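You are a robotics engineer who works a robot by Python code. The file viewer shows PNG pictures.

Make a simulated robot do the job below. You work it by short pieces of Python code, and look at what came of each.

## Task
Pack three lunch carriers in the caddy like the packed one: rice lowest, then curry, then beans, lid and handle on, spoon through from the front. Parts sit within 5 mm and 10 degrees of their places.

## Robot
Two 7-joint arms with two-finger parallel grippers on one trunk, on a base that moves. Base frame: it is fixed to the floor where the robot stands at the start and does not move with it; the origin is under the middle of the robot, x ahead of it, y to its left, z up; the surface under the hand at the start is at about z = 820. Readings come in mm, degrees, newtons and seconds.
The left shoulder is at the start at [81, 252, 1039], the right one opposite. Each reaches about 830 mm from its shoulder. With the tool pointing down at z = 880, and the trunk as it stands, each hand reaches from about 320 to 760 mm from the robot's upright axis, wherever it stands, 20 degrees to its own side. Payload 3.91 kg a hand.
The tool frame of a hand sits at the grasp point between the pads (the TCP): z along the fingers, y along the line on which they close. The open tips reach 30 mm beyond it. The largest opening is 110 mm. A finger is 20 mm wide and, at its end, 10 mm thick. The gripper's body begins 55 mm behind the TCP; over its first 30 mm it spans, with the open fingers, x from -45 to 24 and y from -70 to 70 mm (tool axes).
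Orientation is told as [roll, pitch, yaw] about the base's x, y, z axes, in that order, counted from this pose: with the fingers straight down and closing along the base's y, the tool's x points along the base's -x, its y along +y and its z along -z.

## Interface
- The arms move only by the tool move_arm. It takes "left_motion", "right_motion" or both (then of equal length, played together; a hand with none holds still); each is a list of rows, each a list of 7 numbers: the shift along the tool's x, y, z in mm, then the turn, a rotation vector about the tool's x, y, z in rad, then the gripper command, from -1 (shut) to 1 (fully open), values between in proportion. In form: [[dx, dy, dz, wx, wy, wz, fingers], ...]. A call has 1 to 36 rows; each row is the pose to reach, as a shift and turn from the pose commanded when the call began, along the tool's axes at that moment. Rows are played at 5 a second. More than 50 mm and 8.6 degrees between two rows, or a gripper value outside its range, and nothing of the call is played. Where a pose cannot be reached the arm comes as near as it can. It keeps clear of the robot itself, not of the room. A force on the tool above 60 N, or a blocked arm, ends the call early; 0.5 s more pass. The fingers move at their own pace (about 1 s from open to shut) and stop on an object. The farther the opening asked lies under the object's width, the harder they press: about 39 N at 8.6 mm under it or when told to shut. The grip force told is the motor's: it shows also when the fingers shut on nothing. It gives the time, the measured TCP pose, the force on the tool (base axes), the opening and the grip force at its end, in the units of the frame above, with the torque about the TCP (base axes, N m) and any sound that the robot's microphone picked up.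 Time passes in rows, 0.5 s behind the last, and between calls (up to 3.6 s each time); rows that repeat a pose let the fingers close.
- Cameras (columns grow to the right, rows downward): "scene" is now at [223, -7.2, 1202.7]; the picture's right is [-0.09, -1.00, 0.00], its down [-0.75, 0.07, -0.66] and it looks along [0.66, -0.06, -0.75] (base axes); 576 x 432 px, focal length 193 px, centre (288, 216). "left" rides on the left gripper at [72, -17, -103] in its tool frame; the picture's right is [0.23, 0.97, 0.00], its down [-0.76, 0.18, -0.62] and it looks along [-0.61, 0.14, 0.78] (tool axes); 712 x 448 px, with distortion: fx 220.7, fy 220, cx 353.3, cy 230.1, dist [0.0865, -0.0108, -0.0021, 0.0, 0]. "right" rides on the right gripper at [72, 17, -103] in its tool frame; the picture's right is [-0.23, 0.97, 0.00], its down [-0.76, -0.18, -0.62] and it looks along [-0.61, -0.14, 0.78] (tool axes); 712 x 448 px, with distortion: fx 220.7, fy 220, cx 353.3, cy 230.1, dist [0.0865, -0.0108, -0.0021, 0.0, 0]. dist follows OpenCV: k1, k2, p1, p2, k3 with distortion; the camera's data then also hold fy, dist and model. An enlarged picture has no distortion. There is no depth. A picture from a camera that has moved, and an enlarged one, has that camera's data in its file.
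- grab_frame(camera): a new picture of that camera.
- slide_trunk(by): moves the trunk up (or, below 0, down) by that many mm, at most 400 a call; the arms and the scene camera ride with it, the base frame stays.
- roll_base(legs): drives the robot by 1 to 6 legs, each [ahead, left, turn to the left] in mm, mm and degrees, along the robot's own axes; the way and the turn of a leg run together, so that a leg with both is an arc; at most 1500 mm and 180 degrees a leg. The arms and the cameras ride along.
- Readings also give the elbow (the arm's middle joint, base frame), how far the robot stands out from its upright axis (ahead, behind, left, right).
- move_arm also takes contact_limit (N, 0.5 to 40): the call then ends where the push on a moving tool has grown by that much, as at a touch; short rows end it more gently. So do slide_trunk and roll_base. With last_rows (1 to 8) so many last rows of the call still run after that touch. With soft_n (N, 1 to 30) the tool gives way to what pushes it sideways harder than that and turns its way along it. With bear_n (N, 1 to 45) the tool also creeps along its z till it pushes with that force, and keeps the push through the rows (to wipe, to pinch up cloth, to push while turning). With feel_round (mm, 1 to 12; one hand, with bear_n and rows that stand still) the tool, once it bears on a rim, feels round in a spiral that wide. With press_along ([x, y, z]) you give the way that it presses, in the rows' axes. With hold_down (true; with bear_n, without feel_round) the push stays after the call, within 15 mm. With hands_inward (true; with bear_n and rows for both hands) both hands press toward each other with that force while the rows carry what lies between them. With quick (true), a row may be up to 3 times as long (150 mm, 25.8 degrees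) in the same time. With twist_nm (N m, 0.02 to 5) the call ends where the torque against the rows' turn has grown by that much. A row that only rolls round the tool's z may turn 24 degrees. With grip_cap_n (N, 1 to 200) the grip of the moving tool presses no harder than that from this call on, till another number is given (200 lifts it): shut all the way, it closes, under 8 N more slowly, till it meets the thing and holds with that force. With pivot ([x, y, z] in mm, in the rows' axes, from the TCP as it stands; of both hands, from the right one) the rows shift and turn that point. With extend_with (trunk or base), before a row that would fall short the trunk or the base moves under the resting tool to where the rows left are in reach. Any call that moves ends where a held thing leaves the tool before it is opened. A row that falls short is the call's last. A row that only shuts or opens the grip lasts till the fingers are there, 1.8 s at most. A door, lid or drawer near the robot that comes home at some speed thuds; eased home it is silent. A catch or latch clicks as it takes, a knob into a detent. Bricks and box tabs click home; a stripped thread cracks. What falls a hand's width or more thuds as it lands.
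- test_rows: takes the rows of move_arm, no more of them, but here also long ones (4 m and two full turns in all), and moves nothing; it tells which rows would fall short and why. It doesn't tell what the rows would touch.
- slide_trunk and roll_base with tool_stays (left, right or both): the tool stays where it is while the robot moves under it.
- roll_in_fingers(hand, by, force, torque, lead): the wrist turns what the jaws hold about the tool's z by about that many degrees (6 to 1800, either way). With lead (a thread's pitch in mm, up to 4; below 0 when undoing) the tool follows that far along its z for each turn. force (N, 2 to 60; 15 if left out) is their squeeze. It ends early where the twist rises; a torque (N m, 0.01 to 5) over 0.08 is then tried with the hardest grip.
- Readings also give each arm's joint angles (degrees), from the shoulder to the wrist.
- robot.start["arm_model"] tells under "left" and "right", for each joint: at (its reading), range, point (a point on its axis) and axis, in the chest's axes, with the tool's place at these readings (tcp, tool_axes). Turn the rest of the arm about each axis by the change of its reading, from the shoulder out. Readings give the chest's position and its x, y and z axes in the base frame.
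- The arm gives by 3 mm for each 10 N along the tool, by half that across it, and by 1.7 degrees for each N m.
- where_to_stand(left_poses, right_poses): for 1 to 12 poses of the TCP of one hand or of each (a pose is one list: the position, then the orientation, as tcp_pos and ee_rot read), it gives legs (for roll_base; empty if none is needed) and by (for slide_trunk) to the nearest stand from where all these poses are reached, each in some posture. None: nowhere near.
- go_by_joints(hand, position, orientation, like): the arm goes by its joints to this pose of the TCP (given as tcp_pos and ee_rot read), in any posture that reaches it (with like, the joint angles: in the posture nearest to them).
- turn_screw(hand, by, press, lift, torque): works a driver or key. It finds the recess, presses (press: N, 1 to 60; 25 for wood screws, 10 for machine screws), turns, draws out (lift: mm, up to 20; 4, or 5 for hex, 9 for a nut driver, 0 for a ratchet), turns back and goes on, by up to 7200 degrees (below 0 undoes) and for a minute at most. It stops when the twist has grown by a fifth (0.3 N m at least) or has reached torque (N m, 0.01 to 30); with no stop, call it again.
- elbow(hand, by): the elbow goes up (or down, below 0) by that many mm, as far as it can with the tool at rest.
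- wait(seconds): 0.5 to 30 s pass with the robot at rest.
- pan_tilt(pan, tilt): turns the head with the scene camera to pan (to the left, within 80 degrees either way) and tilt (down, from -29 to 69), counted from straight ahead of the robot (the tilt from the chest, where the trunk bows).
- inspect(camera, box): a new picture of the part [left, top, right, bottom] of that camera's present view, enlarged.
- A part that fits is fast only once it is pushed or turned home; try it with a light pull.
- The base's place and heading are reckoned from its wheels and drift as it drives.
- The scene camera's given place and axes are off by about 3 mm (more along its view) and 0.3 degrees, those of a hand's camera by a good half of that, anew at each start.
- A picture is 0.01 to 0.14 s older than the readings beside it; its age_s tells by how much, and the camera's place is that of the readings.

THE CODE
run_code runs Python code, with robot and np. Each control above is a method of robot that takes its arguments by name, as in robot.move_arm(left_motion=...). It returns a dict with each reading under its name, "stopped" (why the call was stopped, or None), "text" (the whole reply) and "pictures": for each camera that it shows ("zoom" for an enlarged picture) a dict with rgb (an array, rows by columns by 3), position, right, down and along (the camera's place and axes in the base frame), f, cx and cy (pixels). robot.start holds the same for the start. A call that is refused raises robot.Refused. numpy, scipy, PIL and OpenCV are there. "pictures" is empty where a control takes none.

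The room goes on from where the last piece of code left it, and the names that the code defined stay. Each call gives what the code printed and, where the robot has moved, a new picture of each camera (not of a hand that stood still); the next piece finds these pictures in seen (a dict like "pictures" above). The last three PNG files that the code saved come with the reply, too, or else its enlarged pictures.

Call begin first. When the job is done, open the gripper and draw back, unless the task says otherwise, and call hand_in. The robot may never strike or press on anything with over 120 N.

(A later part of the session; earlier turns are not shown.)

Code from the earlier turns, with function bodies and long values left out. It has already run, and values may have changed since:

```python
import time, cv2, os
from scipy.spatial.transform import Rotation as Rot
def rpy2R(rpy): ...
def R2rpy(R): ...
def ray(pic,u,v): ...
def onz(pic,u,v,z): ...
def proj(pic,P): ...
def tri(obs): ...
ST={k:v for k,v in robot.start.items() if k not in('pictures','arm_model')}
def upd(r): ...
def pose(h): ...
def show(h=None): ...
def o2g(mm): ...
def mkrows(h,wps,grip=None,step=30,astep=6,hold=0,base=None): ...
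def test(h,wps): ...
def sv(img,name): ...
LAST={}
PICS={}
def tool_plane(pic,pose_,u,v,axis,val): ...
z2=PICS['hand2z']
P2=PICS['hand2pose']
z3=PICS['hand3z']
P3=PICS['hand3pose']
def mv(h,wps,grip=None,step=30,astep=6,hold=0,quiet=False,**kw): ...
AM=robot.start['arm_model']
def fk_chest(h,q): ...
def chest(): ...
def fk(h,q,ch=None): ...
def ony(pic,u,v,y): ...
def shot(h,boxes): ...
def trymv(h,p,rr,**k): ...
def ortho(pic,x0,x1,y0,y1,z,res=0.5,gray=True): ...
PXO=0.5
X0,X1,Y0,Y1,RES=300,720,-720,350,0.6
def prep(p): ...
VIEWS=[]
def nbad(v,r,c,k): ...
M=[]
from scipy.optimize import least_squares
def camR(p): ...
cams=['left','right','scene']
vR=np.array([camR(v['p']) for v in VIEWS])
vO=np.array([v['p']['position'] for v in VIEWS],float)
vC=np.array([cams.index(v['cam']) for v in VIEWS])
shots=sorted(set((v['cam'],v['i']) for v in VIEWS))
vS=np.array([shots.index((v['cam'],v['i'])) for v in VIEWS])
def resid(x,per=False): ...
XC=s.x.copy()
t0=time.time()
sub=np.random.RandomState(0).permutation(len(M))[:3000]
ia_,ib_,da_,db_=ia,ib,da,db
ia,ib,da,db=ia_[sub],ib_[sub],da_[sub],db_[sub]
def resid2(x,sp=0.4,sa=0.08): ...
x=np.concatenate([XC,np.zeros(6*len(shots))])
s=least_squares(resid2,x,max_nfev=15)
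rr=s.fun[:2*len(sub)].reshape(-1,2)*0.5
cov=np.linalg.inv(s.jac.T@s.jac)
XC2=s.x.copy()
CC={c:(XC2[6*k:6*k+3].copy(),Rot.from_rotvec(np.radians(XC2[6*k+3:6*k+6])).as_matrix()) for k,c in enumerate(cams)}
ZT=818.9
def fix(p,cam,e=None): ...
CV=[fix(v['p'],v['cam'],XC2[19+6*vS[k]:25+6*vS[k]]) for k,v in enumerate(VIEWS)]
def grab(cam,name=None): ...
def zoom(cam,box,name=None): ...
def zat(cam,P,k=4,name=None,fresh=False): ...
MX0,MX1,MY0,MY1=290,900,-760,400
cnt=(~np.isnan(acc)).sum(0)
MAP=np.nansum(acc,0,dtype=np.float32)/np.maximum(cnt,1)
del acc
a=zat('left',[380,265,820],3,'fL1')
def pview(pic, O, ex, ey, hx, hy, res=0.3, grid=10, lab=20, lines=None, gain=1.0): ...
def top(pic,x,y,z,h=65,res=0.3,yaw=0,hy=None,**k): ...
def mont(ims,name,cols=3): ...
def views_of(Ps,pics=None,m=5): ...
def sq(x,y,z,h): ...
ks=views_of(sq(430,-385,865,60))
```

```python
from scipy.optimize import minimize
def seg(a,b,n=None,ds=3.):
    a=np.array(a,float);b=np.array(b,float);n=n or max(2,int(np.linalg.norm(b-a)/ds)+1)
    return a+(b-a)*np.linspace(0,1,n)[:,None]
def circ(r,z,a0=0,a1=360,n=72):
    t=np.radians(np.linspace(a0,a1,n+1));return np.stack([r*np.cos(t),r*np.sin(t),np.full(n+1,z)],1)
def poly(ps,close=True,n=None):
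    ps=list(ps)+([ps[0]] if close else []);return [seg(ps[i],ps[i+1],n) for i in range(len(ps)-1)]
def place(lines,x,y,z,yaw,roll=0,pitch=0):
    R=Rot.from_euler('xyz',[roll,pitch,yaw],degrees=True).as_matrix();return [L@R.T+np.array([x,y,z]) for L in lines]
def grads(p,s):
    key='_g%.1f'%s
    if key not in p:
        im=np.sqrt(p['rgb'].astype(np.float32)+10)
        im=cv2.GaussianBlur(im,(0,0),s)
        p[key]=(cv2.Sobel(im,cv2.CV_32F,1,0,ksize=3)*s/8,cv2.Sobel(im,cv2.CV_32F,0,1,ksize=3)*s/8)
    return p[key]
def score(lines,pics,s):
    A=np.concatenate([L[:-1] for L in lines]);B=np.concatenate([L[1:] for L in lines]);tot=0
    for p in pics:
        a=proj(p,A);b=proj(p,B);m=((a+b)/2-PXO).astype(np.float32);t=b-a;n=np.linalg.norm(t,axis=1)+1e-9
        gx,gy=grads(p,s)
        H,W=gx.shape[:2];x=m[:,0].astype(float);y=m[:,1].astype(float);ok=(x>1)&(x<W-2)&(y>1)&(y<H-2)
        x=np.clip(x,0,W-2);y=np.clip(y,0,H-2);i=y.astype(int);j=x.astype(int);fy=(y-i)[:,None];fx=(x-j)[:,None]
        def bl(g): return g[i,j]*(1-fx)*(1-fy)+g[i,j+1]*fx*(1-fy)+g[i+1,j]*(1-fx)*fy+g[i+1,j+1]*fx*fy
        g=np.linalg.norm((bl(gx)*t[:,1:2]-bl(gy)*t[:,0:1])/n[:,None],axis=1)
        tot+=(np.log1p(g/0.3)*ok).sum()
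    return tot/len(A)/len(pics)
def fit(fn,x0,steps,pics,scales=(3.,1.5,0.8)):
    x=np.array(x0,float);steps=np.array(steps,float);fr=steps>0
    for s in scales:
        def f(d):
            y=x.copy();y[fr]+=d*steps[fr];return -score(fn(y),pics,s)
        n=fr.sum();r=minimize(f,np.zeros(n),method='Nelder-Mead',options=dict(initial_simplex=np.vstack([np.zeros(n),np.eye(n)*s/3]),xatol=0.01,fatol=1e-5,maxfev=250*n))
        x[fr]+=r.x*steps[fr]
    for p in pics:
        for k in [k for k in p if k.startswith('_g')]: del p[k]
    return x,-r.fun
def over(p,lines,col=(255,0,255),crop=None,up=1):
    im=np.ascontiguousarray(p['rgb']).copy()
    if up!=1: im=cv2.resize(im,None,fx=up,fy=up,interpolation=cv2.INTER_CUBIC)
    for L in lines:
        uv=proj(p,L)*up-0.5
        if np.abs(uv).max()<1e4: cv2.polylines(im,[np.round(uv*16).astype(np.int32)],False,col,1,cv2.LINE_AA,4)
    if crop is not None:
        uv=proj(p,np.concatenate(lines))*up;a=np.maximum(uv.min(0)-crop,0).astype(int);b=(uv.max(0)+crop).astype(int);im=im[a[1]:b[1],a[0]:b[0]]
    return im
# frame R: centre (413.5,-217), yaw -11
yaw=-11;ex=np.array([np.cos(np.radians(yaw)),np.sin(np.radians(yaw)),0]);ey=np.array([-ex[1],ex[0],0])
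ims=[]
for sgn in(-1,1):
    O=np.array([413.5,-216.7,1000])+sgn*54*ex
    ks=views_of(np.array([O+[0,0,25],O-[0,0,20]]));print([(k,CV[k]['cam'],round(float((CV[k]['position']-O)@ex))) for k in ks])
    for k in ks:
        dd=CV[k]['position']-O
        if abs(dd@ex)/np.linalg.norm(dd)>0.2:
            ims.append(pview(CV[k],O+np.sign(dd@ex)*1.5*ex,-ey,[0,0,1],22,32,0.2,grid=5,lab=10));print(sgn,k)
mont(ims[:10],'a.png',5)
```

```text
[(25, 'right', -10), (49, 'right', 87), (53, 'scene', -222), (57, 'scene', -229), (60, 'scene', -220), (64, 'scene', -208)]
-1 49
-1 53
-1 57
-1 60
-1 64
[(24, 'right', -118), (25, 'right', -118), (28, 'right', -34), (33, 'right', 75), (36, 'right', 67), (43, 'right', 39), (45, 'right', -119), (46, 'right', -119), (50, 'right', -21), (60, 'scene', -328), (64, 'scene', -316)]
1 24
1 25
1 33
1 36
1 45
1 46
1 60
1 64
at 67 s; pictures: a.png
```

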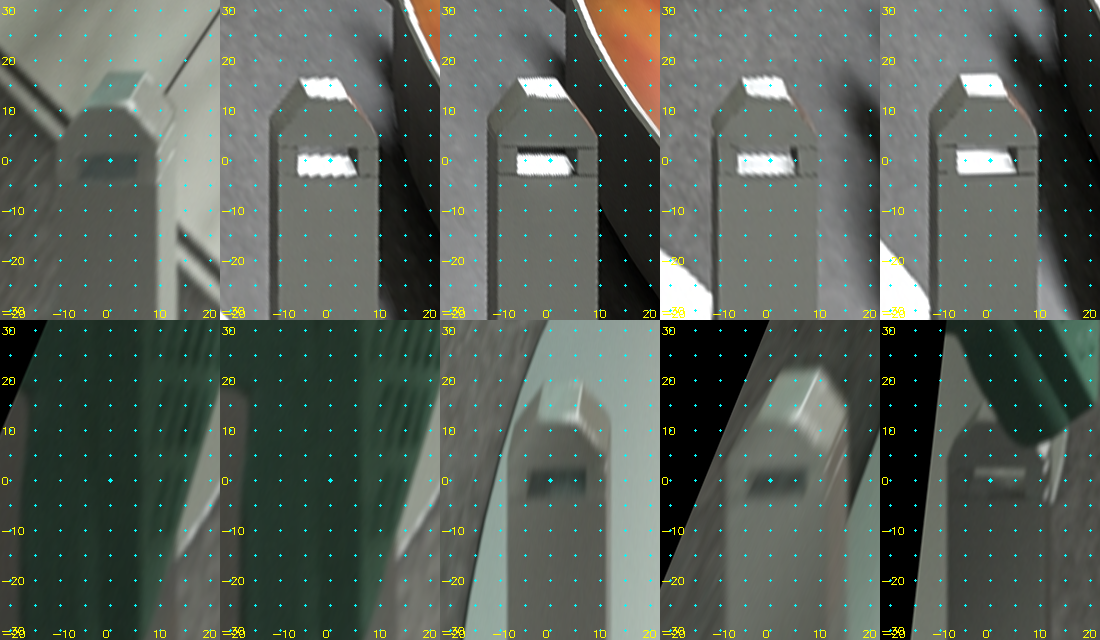

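```python
FD=dict(ri=52.5,t=3.,w=10.,e0=178.4,e1=183.7,ew=6.,zc=185.6,zt=193.6,tw=4.,rb=52.5,tb=3.)
def frame_lines(D=FD,zlo=10,base=True,sides=(-1,1)):
    L=[circ(D['rb'],D['tb'],15,165,30),circ(D['rb'],D['tb'],195,345,30)] if base else []
    for s in sides:
        for r in(D['ri'],D['ri']+D['t']):
            x=s*r;w=D['w']
            L+=[seg((x,-w,zlo),(x,-w,D['zc']),14),seg((x,w,zlo),(x,w,D['zc']),14)]
            L+=poly([(x,-w,D['zc']),(x,-D['tw'],D['zt']),(x,D['tw'],D['zt']),(x,w,D['zc'])],False,5)
            L+=poly([(x,-D['ew'],D['e0']),(x,D['ew'],D['e0']),(x,D['ew'],D['e1']),(x,-D['ew'],D['e1'])],True,5)
        for y in(-D['tw'],D['tw']): L.append(seg((s*D['ri'],y,D['zt']),(s*(D['ri']+D['t']),y,D['zt']),3))
    return L
FR={}
FLn=frame_lines()
for n,x0 in dict(R=(413.5,-216.7,-11),M=(583,-155,2),L=(385,272,-10)).items():
    ks=sorted(set(views_of(sq(x0[0],x0[1],822,40))));pics=[CV[k] for k in ks]
    x,sc=fit(lambda v:place(frame_lines(zlo=5)[:2],v[0],v[1],ZT,v[2]),x0,[3,3,0],pics)
    best=max([(score(place(FLn,x[0],x[1],ZT,a),pics,1.5),a) for a in np.arange(-40,40,1.)])
    x,sc=fit(lambda v:place(FLn,v[0],v[1],ZT,v[2]),[x[0],x[1],best[1]],[1,1,1],pics,(1.5,0.8))
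    FR[n]=x;print(n,x,sc,len(pics))
keys=list(FD)
x0=FR['R'];ks=sorted(set(views_of(sq(x0[0],x0[1],822,40))+views_of([[360,-206,1000]])+views_of([[466,-227,1000]])));pics=[CV[k] for k in ks]
x,sc=fit(lambda v:place(frame_lines(dict(zip(keys,v[3:]))),v[0],v[1],ZT,v[2]),list(x0)+[FD[k] for k in keys],[1]*3+[.7]*len(keys),pics,(1.0,0.7))
print(x[:3],dict(zip(keys,np.round(x[3:],2))))
mont([over(CV[k],place(FLn,*FR['R'][:2],ZT,FR['R'][2])) for k in(60,49)],'a.png',2)
```

```text
R [ 413.62 -217.43  -11.7 ] 0.9244545895935558 12
M [ 582.21 -158.33   -1.43] 0.6129891097920865 9
L [388.48 272.77  -3.87] 0.7169967622246993 9
[ 413.68 -217.46  -11.53] {'ri': np.float64(52.42), 't': np.float64(2.7), 'w': np.float64(9.98), 'e0': np.float64(177.06), 'e1': np.float64(182.72), 'ew': np.float64(5.91), 'zc': np.float64(184.81), 'zt': np.float64(192.78), 'tw': np.float64(4.05), 'rb': np.float64(52.24), 'tb': np.float64(2.81)}
at 67 s; pictures: a.png
```

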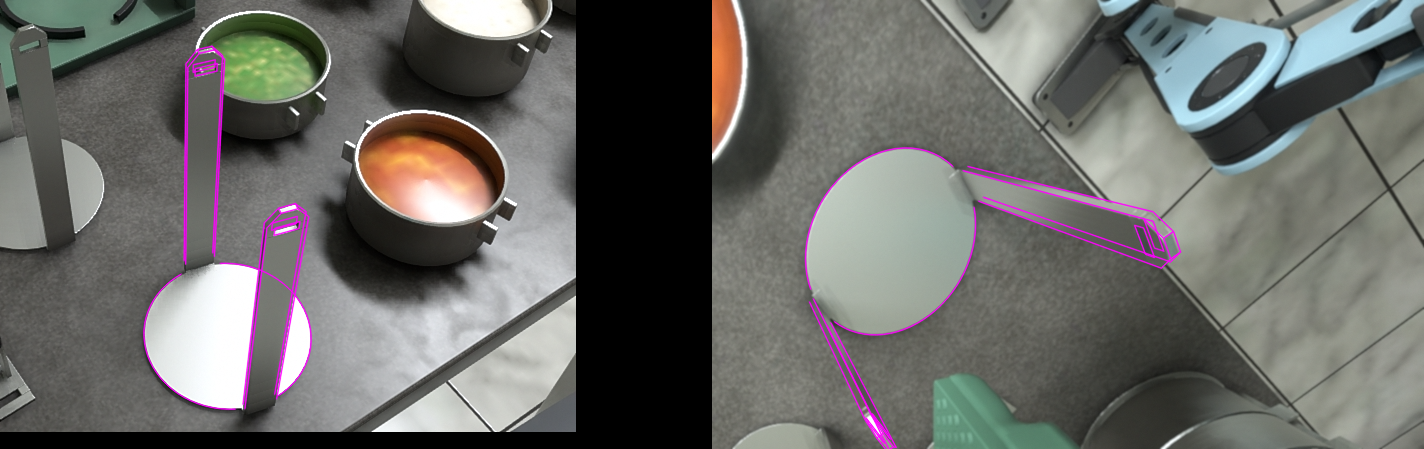

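```python
mv('right',[([400,-300,1230],[0,0,0])],astep=8)
upd(robot.pan_tilt(pan=-35,tilt=45))
full=grab('scene','S3')
T0=dict(c1=(431,-385,864),r1=(395,-590,878),b1=(590,-335,860),r2=(555,-545,878),c2=(690,-530,864),b2=(590,-710,860),r3=(700,-700,878),c3=(820,-650,864),b3=(810,-500,860))
S2=fix(PICS['S2'],'scene')
for n,(u,v,z) in dict(c1=(428,236,863),r1=(513,252,878),b1=(397,195,859),r2=(461,203,878),c2=(437,174,863),b2=(505,204,859),r3=(483,170,878),c3=(457,149,863),b3=(419,151,859)).items():
    T0[n]=onz(S2,u,v,z);print(n,T0[n])
TZ={n:zat('scene',P-[0,0,10],5) for n,P in T0.items()}
mont([top(TZ[n],*P,h=70,res=0.4) for n,P in T0.items()],'a.png')
```

```text
right p [ 398.  -302.5 1231.1] r [ 0.   0.  -0.2] F [-0.9 -0.6  0.4] T [-0.01, -0.01, 0.02] op 109.8 gf 0.1 stop: None
c1 [ 433.07 -386.7   863.  ]
r1 [ 378.55 -568.63  878.  ]
b1 [ 585.16 -353.96  859.  ]
r2 [ 536.66 -520.37  878.  ]
c2 [ 678.17 -521.94  863.  ]
b2 [ 548.03 -677.33  859.  ]
r3 [ 681.62 -671.8   878.  ]
c3 [ 819.09 -663.67  863.  ]
b3 [ 811.85 -514.61  859.  ]
at 69 s; pictures: scene, right, a.png
```

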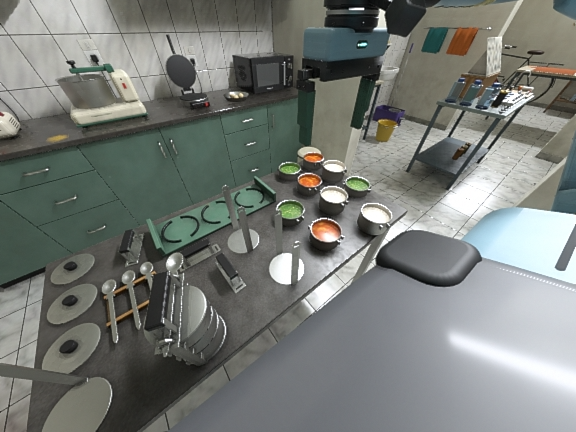

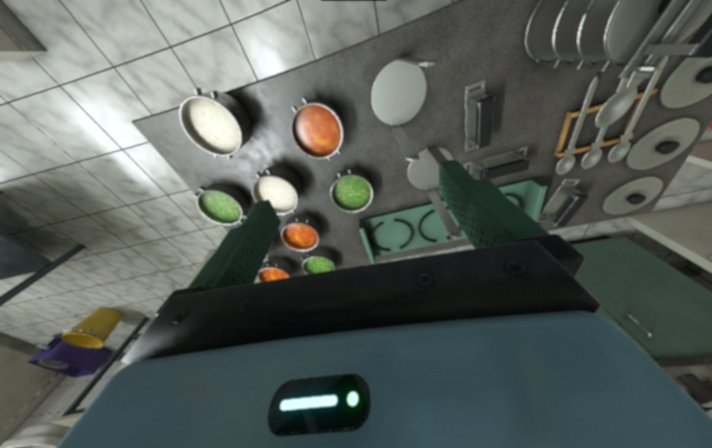

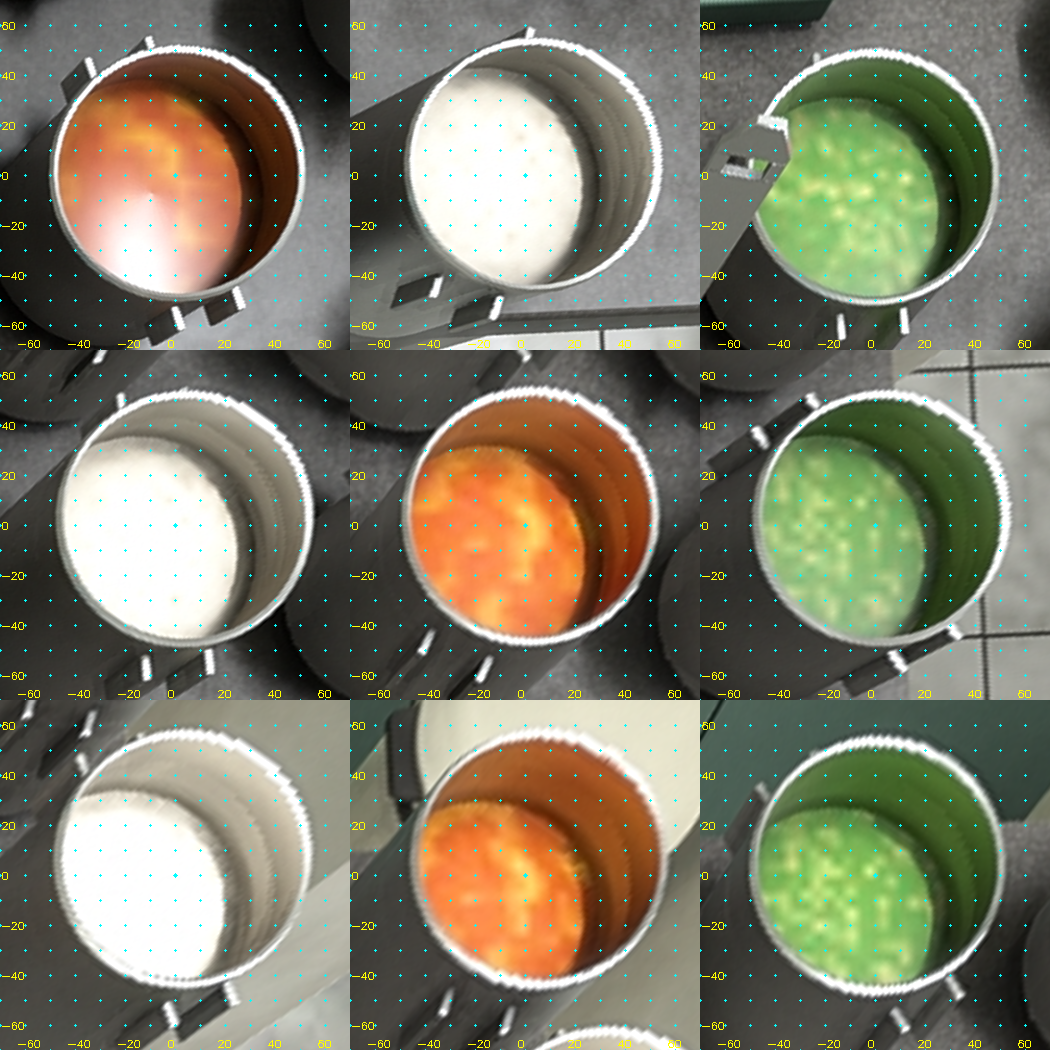

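```python
FD.update(ri=52.4,t=2.8,e0=177.2,e1=182.8,zc=184.8,zt=192.8,rb=52.3,tb=2.9)
FLn=frame_lines()
TD=dict(R=50.,t=2.,y0=11.5,y1=14.5,lx=58.,z0=3.,z1=15.)
def tin_lines(D=TD,rim=True,lugs=True,deep=False):
    L=[circ(D['R'],0),circ(D['R']-D['t'],0)] if rim else []
    if lugs:
        for s in(-1,1):
            for q in(-1,1):
                a,b,x=q*D['y0'],q*D['y1'],s*D['lx'];z=-D['z0']
                L+=poly([(s*49.5,a,z),(x,a,z),(x,b,z),(s*49,b,z)],False,6)
                if deep: L+=[seg((x,a,z),(x,a,-D['z1']),5),seg((x,b,z),(x,b,-D['z1']),5),seg((x,a,-D['z1']),(x,b,-D['z1']),3)]
    return L
TN={}
yaw0=dict(c1=21,r1=-22,b1=0,r2=0,c2=-28,b2=32,r3=14,c3=-20,b3=28)
for n,P in T0.items():
    pics=[CV[k] for k in views_of(sq(P[0],P[1],P[2],45))]+[TZ[n]]
    x,sc=fit(lambda v:place(tin_lines(lugs=False),*v,0),P+[1,-2,2],[2,2,2],pics,(4,2,1))
    best=max([(score(place(tin_lines(rim=False),*x,a),pics,1.),a) for a in yaw0[n]+np.arange(-10,10,.5)])
    TN[n]=np.array([*x,best[1]]);print(n,TN[n],x[2]-ZT,round(sc,2),len(pics))
    if n in('c1','r2','b1'):
        keys=list(TD)
        y,sc=fit(lambda v:place(tin_lines(dict(zip(keys,v[4:])),deep=True),*v[:4]),list(TN[n])+[TD[k] for k in keys],[.5]*4+[.5,.5,.7,.7,1,1.5,2],pics,(1.2,0.7))
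        print('   ',y[:4],keys,y[4:])
```

```text
c1 [ 430.72 -383.08  867.95   17.5 ] 49.0482208187841 1.88 18
    [ 430.5  -383.45  867.27   19.17] ['R', 't', 'y0', 'y1', 'lx', 'z0', 'z1'] [48.88 -0.   12.76 12.74 58.09  7.18 20.01]
r1 [ 382.88 -572.77  876.44  -23.  ] 57.5393224181272 1.79 3
b1 [ 581.15 -349.79  861.74    6.5 ] 42.838498529604294 1.81 18
    [ 580.82 -349.97  861.53    6.67] ['R', 't', 'y0', 'y1', 'lx', 'z0', 'z1'] [49.09  0.01 11.16 14.4  56.98  6.77 21.08]
r2 [ 533.75 -516.36  886.95    2.  ] 68.04632933920868 1.6 6
    [ 534.27 -518.75  884.28    5.  ] ['R', 't', 'y0', 'y1', 'lx', 'z0', 'z1'] [50.29 -0.06 12.79 12.8  57.75  7.04 15.55]
c2 [ 676.69 -519.45  865.84  -26.  ] 46.938811073078114 1.96 3
b2 [ 548.38 -676.07  860.37   33.  ] 41.46801341765865 2.17 2
r3 [ 666.89 -649.02  897.31    8.5 ] 78.41151106955647 1.83 1
c3 [ 828.48 -672.04  859.69  -18.5 ] 40.793811705763915 2.09 1
b3 [ 808.56 -510.86  862.43   23.  ] 43.52701108420092 2.09 2
at 69 s; pictures: none, as the robot has not moved
```

```python
upd(robot.pan_tilt(pan=10,tilt=55))
w=[([440,230,1120],[0,0,0]),([430,190,1080],[-50,0,0])]
print(test('left',w))
p,R=np.array([430,190,1080.]),rpy2R([-50,0,0]);print(p+R@[0,-70,30],p+R@[0,70,30],p+R@[72,-17,-103])
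mv('left',w[:1])
full=grab('scene')
a=zat('scene',[370,45,960],3,'pkS')
b=zat('scene',[425,28,1000],6,'pkS2')
c=zat('scene',[320,62,1000],6,'pkS3')
```

```text
every row is in reach
[ 430.    122.02 1114.34] [ 430.    212.01 1007.09] [ 358.    257.98 1159.23]
left p [ 442.5  229.9 1119.4] r [-0.1  0.   0. ] F [-0.3  0.2  0.6] T [-0.04, -0.02, 0.01] op 110.0 gf 0.0 stop: None
at 72 s; pictures: scene, left, 216_zoom.png, 217_zoom.png, 218_zoom.png
```

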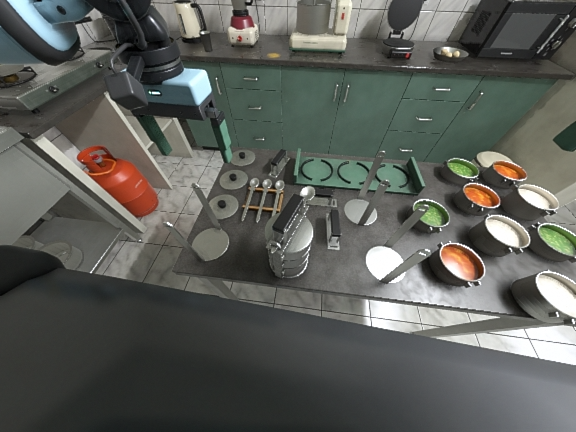

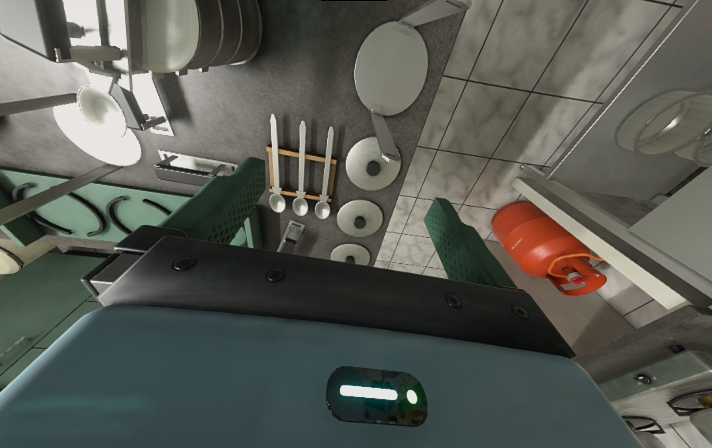

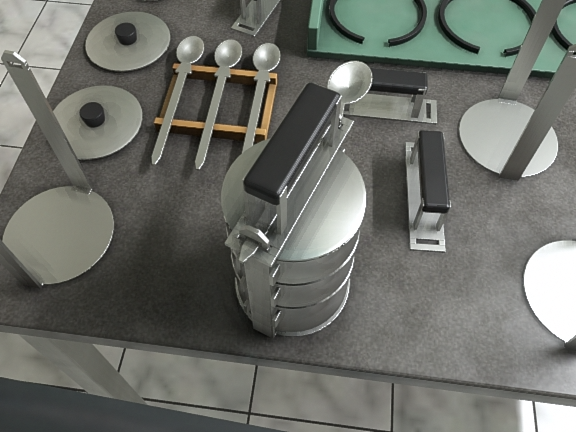

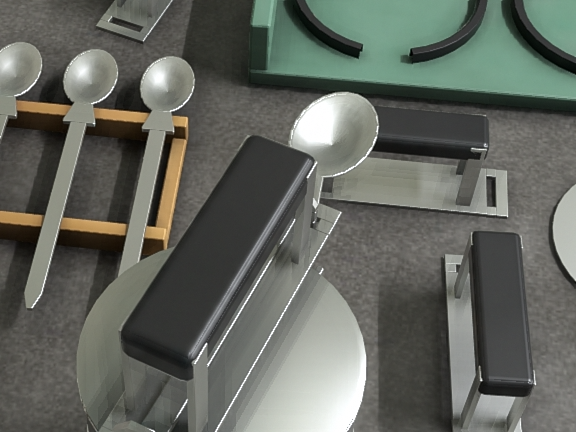

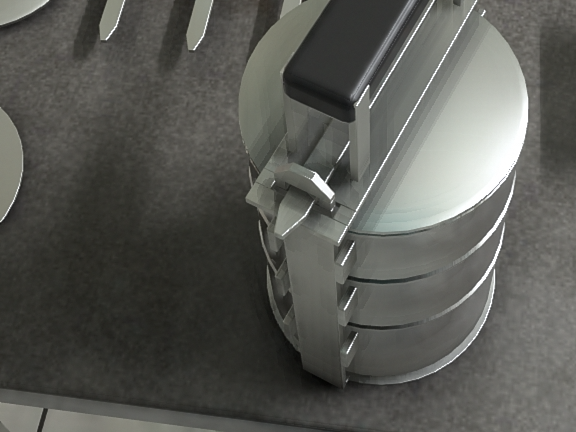

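```python
mv('left',[([400,190,1120],[-35,0,0])])
grab('left')
a=zat('left',[372,45,940],2.6,'pkL')
b=zat('left',[372,45,1000],3.6,'pkL2')
pics=[PICS[k] for k in('pkL','pkL2','pkS','pkS3')]
best=max([(score(place(frame_lines(zlo=150,base=False),x,y,ZT,aa),pics,1.5),x,y,aa) for x in np.arange(362,384,2.) for y in np.arange(34,56,2.) for aa in np.arange(-28,-10,2.)])
x,sc=fit(lambda v:place(frame_lines(),v[0],v[1],ZT,v[2]),best[1:],[1,1,1],pics,(1.5,0.8));print(best,x,sc);PK=x
yaw=x[2];ex=np.array([np.cos(np.radians(yaw)),np.sin(np.radians(yaw)),0]);ey=np.array([-ex[1],ex[0],0])
mont([over(a,place(FLn,x[0],x[1],ZT,x[2])),over(b,place(FLn,x[0],x[1],ZT,x[2]))],'a.png',2)
O=np.array([x[0],x[1],ZT+100])
mont([pview(a,O+50*ey,-ex,[0,0,1],80,105,0.3,gain=1.3),pview(b,O+[0,0,90]+16*ey,-ex,[0,0,1],110,60,0.3,gain=1.3)],'b.png')
```

```text
left p [ 398.9  189.4 1119.3] r [-34.7  -0.1  -0.1] F [0.1 0.1 0.1] T [0.02, 0.0, 0.03] op 110.0 gf 0.0 stop: None
(np.float64(0.9403726416707545), np.float64(380.0), np.float64(42.0), np.float64(-18.0)) [380.59  43.32 -18.17] 0.7323758897591268
at 74 s; pictures: scene, left, a.png, b.png
```

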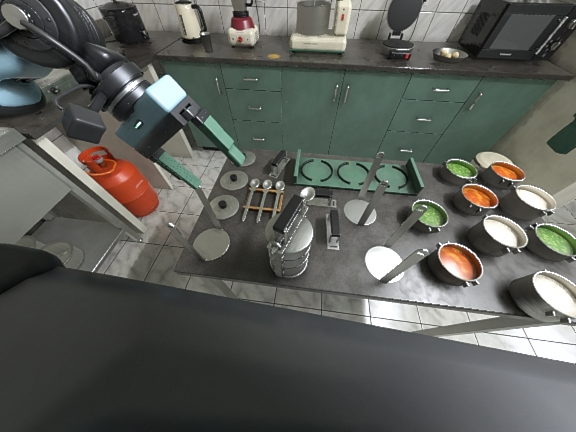

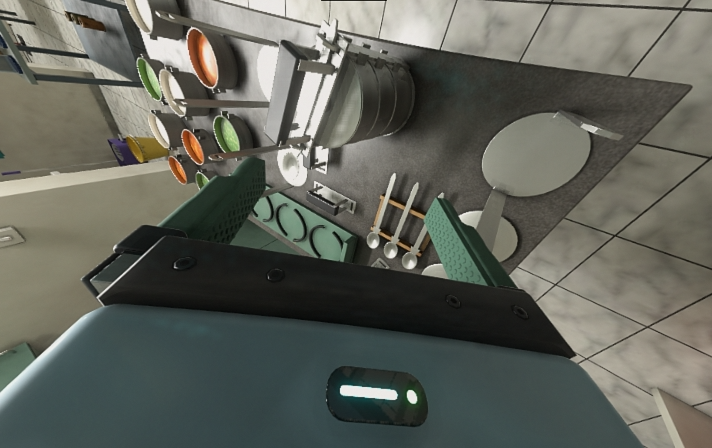

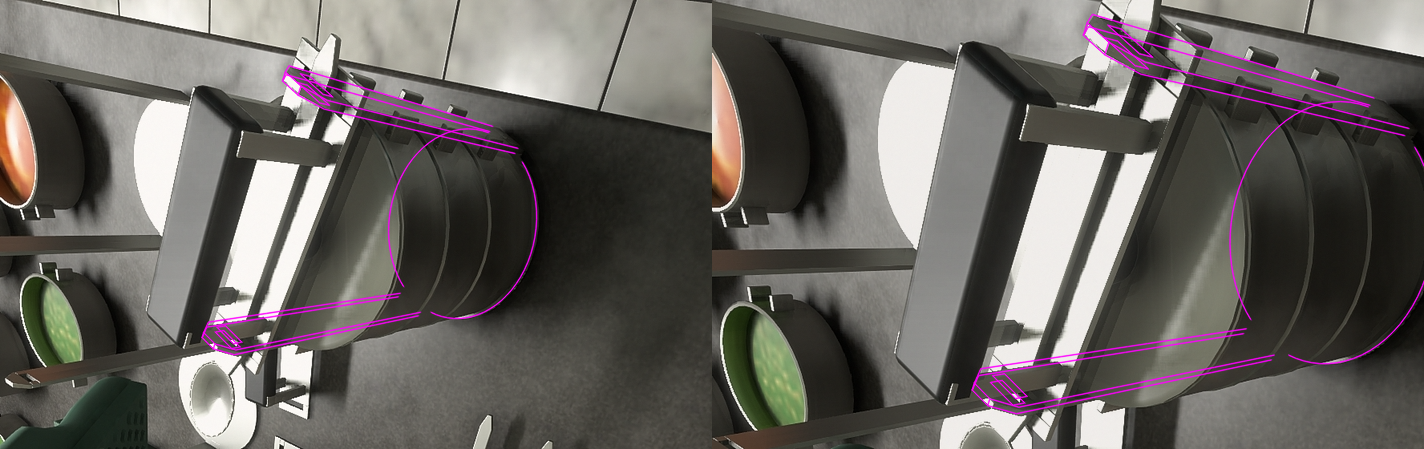

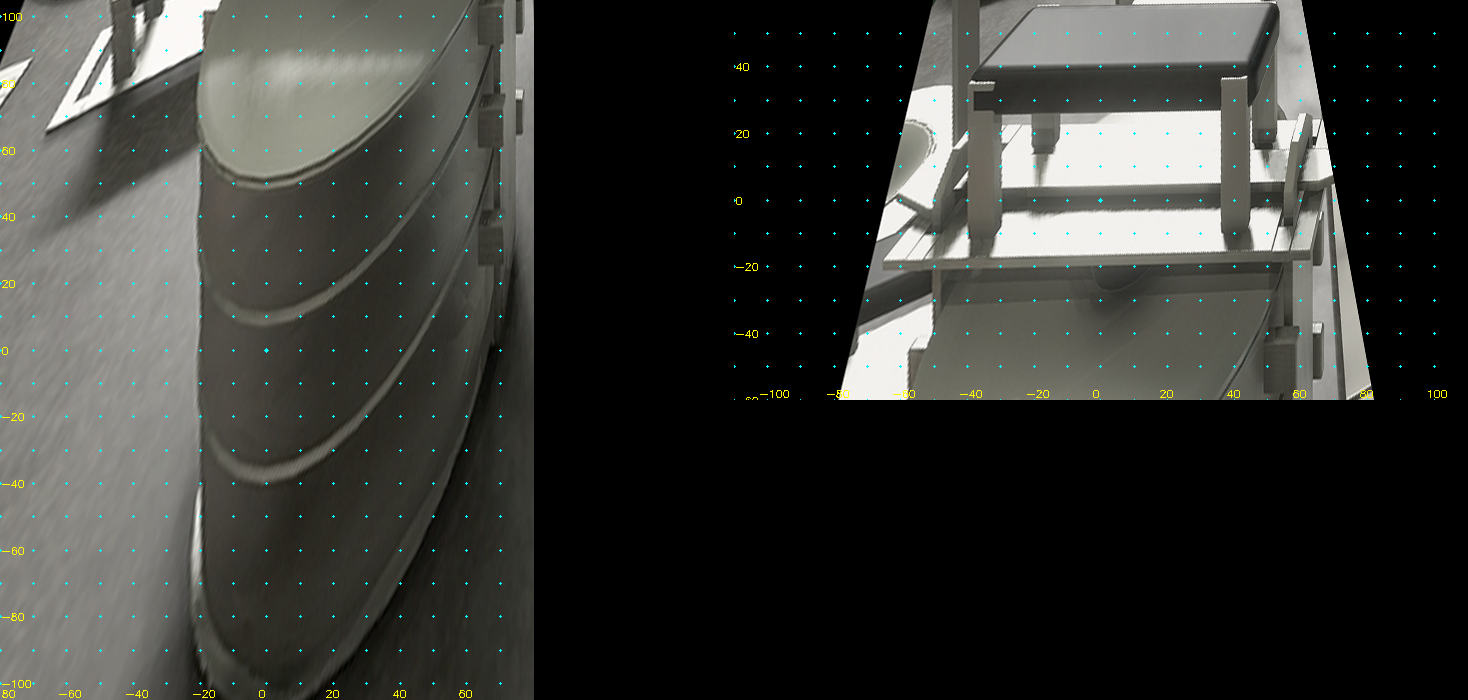

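```python
mv('left',[([450,200,1150],[0,0,0]),([520,120,1150],[0,-10,0])])
for n,(u,v,y) in dict(br1=(170,132,-12),br2=(203,128,-8),brtop=(170,120,-12),cam1=(122,162,-30),cam2=(136,147,-30),cam3=(97,123,-30)).items():
    print(n,tool_plane(z2,P2,u,v,1,y))
for n,(u,v,x) in dict(brA=(186,124,62),brB=(222,117,36),cube=(137,156,90),cubeB=(168,150,75)).items():
    print(n,tool_plane(z3,P3,u,v,0,x))
grab('left');grab('scene')
cp=[zat('left',[740,0,830],4,'cad1'),zat('left',[745,-140,830],4,'cad2')]+[zat('scene',[745,y,830],6) for y in(0,-140,-270)]
mont([top(p,745,-65,ZT+12,h=160,hy=90,res=0.45,lab=40,grid=20) for p in cp[:4]],'a.png',2)
```

```text
left p [ 499.3  146.8 1148.9] r [-0.2 -6.7  0.3] F [ 0.3 -0.4  0.8] T [0.0, 0.01, -0.02] op 110.0 gf 0.1 stop: None
  !! ['left hand out of reach, approached as far as the arm can: row 9 (row 9: joint 2 at its end (1 is at the shoulder); short by 8.0 mm and 1.0 degrees)']
br1 [  54.98  -12.   -116.51]
br2 [  35.23   -8.   -120.16]
brtop [  54.69  -12.   -123.57]
cam1 [ 80.08 -30.   -96.42]
cam2 [  72.15  -30.   -104.77]
cam3 [  91.92  -30.   -117.17]
brA [  62.    -16.83 -115.52]
brB [  36.    -12.04 -123.25]
cube [ 90.   -18.02 -96.92]
cubeB [  75.    -20.91 -100.65]
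at 76 s; pictures: scene, left, a.png
```

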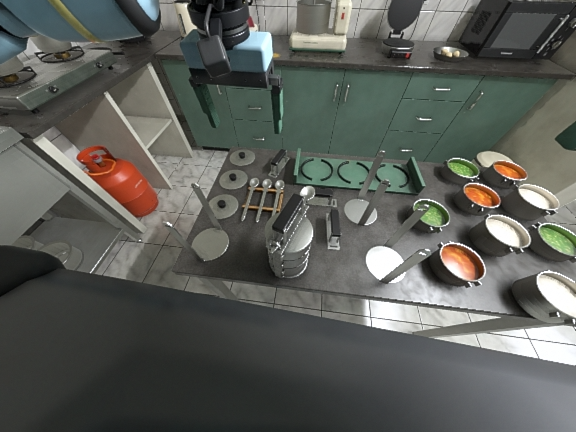

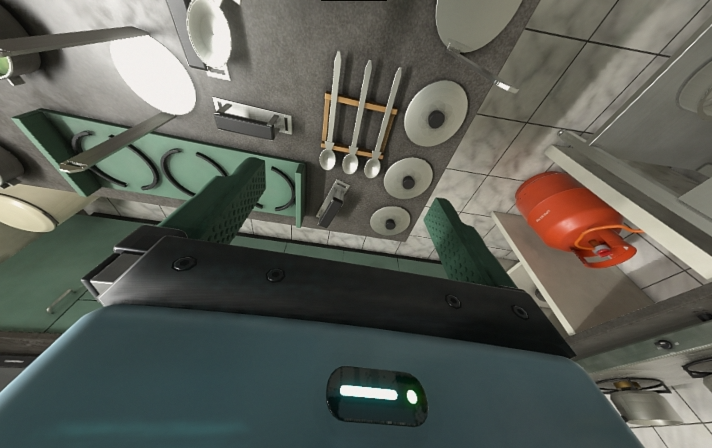

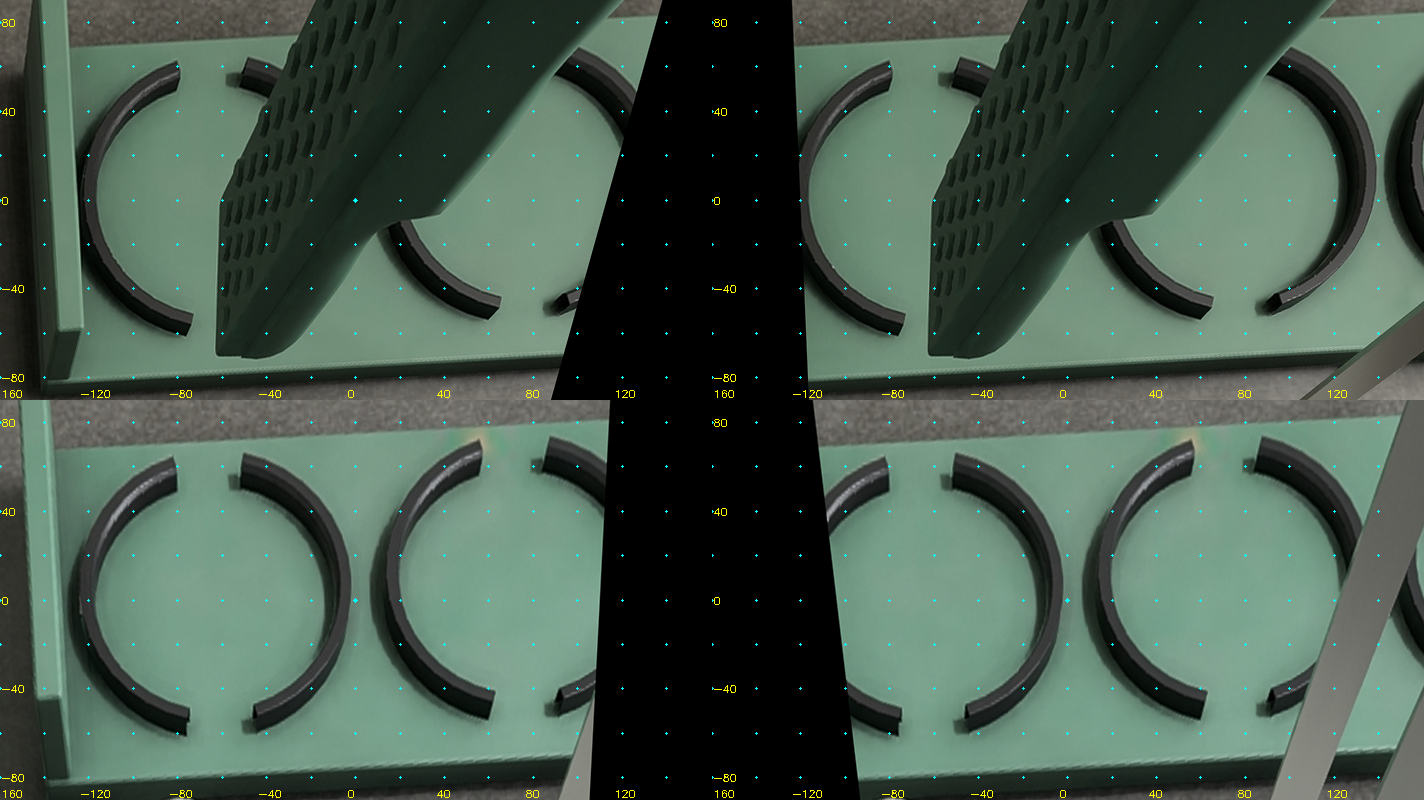

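```python
CD=dict(pitch=137.,zf=12.,zr=19.,ri=53.,rt=56.,ro=60.,gap=15.,hx=74.)
def caddy_lines(D=CD,seats=(-1,0,1)):
    L=[]
    for k in seats:
        for s in(0,180):
            for r,z in((D['rt'],D['zr']),(D['ro'],D['zr'])):
                L.append(circ(r,z,s+D['gap'],s+180-D['gap'],24)+[0,k*D['pitch'],0])
            for r,a0,a1 in((D['ri'],D['gap'],70),(D['ro'],110,180-D['gap'])):
                q=1 if s==0 else -1
                L.append(circ(r,D['zf'],q*a0,q*a1,10)+[0,k*D['pitch'],0])
    L+=[seg((D['hx'],-200,D['zf']),(D['hx'],200,D['zf']),40),seg((-D['hx'],-200,D['zf']),(-D['hx'],200,D['zf']),40),seg((-D['hx'],-200,0),(-D['hx'],200,0),40)]
    return L
pics=cp+[CV[k] for k in views_of([[750,-270,830]])+views_of([[745,0,830]])]
print(len(pics))
keys=list(CD)
x,sc=fit(lambda v:place(caddy_lines(),v[0],v[1],ZT,v[2]),[750,-138,2.8],[2,2,.5],pics,(4,2))
x,sc=fit(lambda v:place(caddy_lines(dict(zip(keys,v[3:]))),v[0],v[1],ZT,v[2]),list(x)+[CD[k] for k in keys],[1,1,.2,1,1,1,1,1,1,1,1],pics,(2,1.2,.8))
print(x[:3],dict(zip(keys,np.round(x[3:],1).tolist())),sc)
CD=dict(zip(keys,x[3:]));CAD=x[:3]
mont([over(p,place(caddy_lines(CD),CAD[0],CAD[1],ZT,CAD[2])) for p in(cp[2],cp[4])],'a.png')
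def ik(h,p,R,ch,q0,iters=60,pref=None):
    rg=np.array(AM[h]['range']);q=np.array(q0,float)
    for it in range(iters):
        P,Rc,pts,ax=fk(h,q,ch)
        e=np.concatenate([p-P,200*Rot.from_matrix(R@Rc.T).as_rotvec()])
        J=np.concatenate([np.cross(ax,P-pts).T,200*ax.T])
        Jp=J.T@np.linalg.inv(J@J.T+100*np.eye(6));dq=Jp@e
        mg=np.minimum(q-rg[:,0],rg[:,1]-q);g=np.sign(rg.mean(1)-q)*np.exp(-mg/12)
        if it<iters-8:
            n=np.linalg.svd(J)[2][-1];dq+=n*np.clip(n@g*0.4,-.08,.08)
        dq*=min(1,0.3/np.abs(dq).max());q=np.clip(q+np.degrees(dq),rg[:,0],rg[:,1])
    P,Rc,pts,ax=fk(h,q,ch);err=np.linalg.norm(p-P)+200*np.linalg.norm(Rot.from_matrix(R@Rc.T).as_rotvec())
    return q,err,np.minimum(q-rg[:,0],rg[:,1]-q).min(),pts[3]
def chest_at(bx,by,hd,tr=120):
    x=np.interp(tr,[0,120,214],[66.4,42.6,18]);z=np.interp(tr,[0,120,214],[1050.6,1166.2,1257]);b=np.interp(tr,[0,120,214],[33.6,24.7,16])
    Rz=Rot.from_euler('z',hd,degrees=True).as_matrix()
    return np.array([bx,by,0])+Rz@[x,0,z],Rz@Rot.from_euler('y',b,degrees=True).as_matrix()
print(ST['left_joint angles'],ST['right_joint angles'])
```

```text
14
[ 747.78 -136.91    3.08] {'pitch': 135.4, 'zf': 13.2, 'zr': 21.6, 'ri': 54.4, 'rt': 55.1, 'ro': 60.0, 'gap': 12.9, 'hx': 75.0} 0.6025284176576902
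[-43.5, 146.7, 92.4, 97.2, -76.1, 98.7, -114.5] [1.2, 128.9, 52.0, 106.1, 130.3, -98.2, 44.5]
at 76 s; pictures: a.png
```

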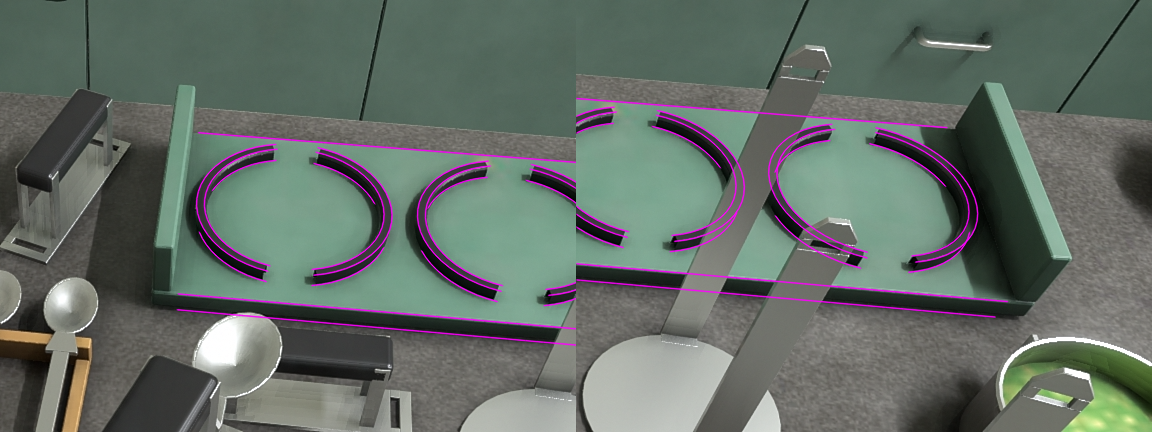

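```python
cy=np.radians(CAD[2]);CEX=np.array([np.cos(cy),np.sin(cy),0]);CEY=np.array([-np.sin(cy),np.cos(cy),0])
SEAT={k:np.array([CAD[0],CAD[1],ZT+CD['zf']])+CEY*CD['pitch']*(2-k) for k in(1,2,3)};print(SEAT)
QL=[120,20,-70,60,-60,100,-90]
def mirror_seed():
    # find right-arm analogue
    best=[]
    ch=chest_at(0,0,0)
    for s3 in(-70,70):
        for s5 in(-60,60,120,-120):
            for s6 in(-100,100):
                q,e,m,el=ik('right',np.array([560,-200,950.]),rpy2R([0,0,0]),ch,[120,20,s3,60,s5,s6,0])
                if e<2: best.append((round(m),q.round(),el.round()))
    return sorted(best,key=lambda b:-b[0])
for b in mirror_seed(): print(b)
print(ik('left',np.array([560,200,950.]),rpy2R([0,0,0]),chest_at(0,0,0),QL))
```

```text
{1: array([740.51,  -1.7 , 832.1 ]), 2: array([ 747.78, -136.91,  832.1 ]), 3: array([ 755.05, -272.11,  832.1 ])}
(33, array([ 120.,   35., -101.,   88.,   95.,  -82.,   52.]), array([ 348., -421., 1179.]))
(32, array([ 120.,   36., -100.,   88.,  -86.,   83., -128.]), array([ 348., -421., 1177.]))
(32, array([ 119.,   36., -100.,   88.,  -86.,   83., -128.]), array([ 348., -422., 1176.]))
(31, array([119.,  36., -99.,  88.,  93., -84.,  52.]), array([ 348., -422., 1172.]))
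(29, array([116.,  36., -94.,  88.,  91., -86.,  52.]), array([ 348., -423., 1160.]))
(16, array([ 139.,   28., -131.,   88.,  -65.,   64., -133.]), array([ 348., -386., 1265.]))
(array([ 119.99,   35.47, -100.92,   88.03,  -85.39,   82.33, -128.16]), np.float64(1.8595051837295153e-13), np.float64(32.673998535110115), array([ 348.25,  421.16, 1178.69]))
at 76 s; pictures: none, as the robot has not moved
```

```python
QS=[120,35,-100,88,95,-82,52]
def marg(h,xy,zs,yaw,ch):
    out=[]
    for z in zs:
        q,e,m,el=ik(h,np.array([xy[0],xy[1],z],float),rpy2R([0,0,yaw]),ch,QS,iters=40)
        out.append('%3d'%m if e<1 else ' X ')
        if z==zs[0]: q0=q;el0=el
    return '/'.join(out)+' q4=%d elb=%s'%(q0[3],el0.round().astype(int))
for st in [(170,-232,0,160),(150,-70,0,160),(180,-160,0,160),(160,-200,15,160)]:
    ch=chest_at(*st);print('STAND',st,ch[0])
    for k in SEAT: print('  seat',k,'R',marg('right',SEAT[k],[905,1120],3,ch),' L',marg('left',SEAT[k],[980,1080],3,ch))
    print('  tins',{n:marg('right',TN[n],[875,1100],TN[n][3],ch)[:7] for n in TN})
    print('  left',{n:marg('left',p,[850,1080],0,ch)[:7] for n,p in dict(lid1=(520,290),lid3=(775,300),h3=(760,130),h1=(500,-75),sp=(630,170),fL=(388,273)).items()})
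```

```text
STAND (170, -232, 0, 160) [ 202.13 -232.   1204.84]
  seat 1 R  X / X  q4=2 elb=[ 509 -327 1134]  L  33/ 27 q4=82 elb=[ 506  194 1214]
  seat 2 R   0/ X  q4=22 elb=[ 513 -331 1143]  L  33/ 27 q4=72 elb=[ 547   93 1214]
  seat 3 R  30/ 24 q4=60 elb=[ 552 -496 1159]  L  17/ 16 q4=47 elb=[ 549  -44 1197]
  tins {'c1': '  2/ X ', 'r1': ' X / X ', 'b1': ' 31/ 29', 'r2': ' 17/ 14', 'c2': ' 41/ 24', 'b2': ' 30/ 11', 'r3': ' 43/ 19', 'c3': ' X /  9', 'b3': ' 39/ 23'}
  left {'lid1': ' 37/ 12', 'lid3': ' 18/ 21', 'h3': ' 43/ 24', 'h1': ' 15/  9', 'sp': ' 45/ 20', 'fL': ' 17/ 11'}
STAND (150, -70, 0, 160) [ 182.13  -70.   1204.84]
  seat 1 R   5/  4 q4=27 elb=[ 505 -196 1144]  L  33/ 27 q4=65 elb=[ 532  223 1210]
  seat 2 R  32/ 24 q4=59 elb=[ 532 -348 1159]  L   7/  5 q4=30 elb=[ 513   62 1188]
  seat 3 R  38/ 24 q4=67 elb=[ 510 -445 1166]  L  X / X  q4=2 elb=[ 495   25 1179]
  tins {'c1': '  3/ X ', 'r1': ' 16/ 13', 'b1': ' 30/ 22', 'r2': ' 31/ 12', 'c2': ' 43/ 20', 'b2': ' 46/ 10', 'r3': ' 43/ 18', 'c3': ' X / X ', 'b3': ' X /  8'}
  left {'lid1': ' 23/ 17', 'lid3': ' 42/ 24', 'h3': ' 42/ 26', 'h1': ' 34/ 30', 'sp': ' 43/ 26', 'fL': '  1/ X '}
STAND (180, -160, 0, 160) [ 212.13 -160.   1204.84]
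  seat 1 R  X / X  q4=6 elb=[ 519 -254 1139]  L  34/ 28 q4=83 elb=[ 537  225 1217]
  seat 2 R  21/ 21 q4=55 elb=[ 560 -375 1154]  L  30/ 27 q4=67 elb=[ 564  108 1211]
  seat 3 R  38/ 25 q4=72 elb=[ 553 -494 1166]  L  X / X  q4=23 elb=[ 525  -66 1185]
  tins {'c1': ' X / X ', 'r1': '  0/ X ', 'b1': ' 25/ 22', 'r2': ' 18/ 15', 'c2': ' 42/ 21', 'b2': ' 38/  9', 'r3': ' 43/ 17', 'c3': ' X / X ', 'b3': ' 40/ 22'}
  left {'lid1': ' 26/ 13', 'lid3': ' 43/ 23', 'h3': ' 43/ 26', 'h1': ' 19/ 13', 'sp': ' 38/ 22', 'fL': '  6/ X '}
STAND (160, -200, 15, 160) [ 191.04 -191.68 1204.84]
  seat 1 R   4/  0 q4=17 elb=[ 530 -222 1144]  L  27/ 25 q4=52 elb=[ 468  139 1202]
  seat 2 R  37/ 25 q4=67 elb=[ 606 -402 1164]  L   4/  2 q4=28 elb=[ 474    4 1187]
  seat 3 R  39/ 24 q4=83 elb=[ 594 -524 1171]  L  X / X  q4=2 elb=[ 469  -19 1179]
  tins {'c1': ' X / X ', 'r1': ' X / X ', 'b1': ' 17/ 14', 'r2': '  9/  6', 'c2': ' 37/ 14', 'b2': ' 28/ 23', 'r3': ' 46/  9', 'c3': ' 40/ 18', 'b3': ' 42/ 20'}
  left {'lid1': ' 45/ 21', 'lid3': ' X / X ', 'h3': ' 19/ 23', 'h1': ' 32/ 27', 'sp': ' 43/ 27', 'fL': ' 21/ 14'}
at 76 s; pictures: none, as the robot has not moved
```

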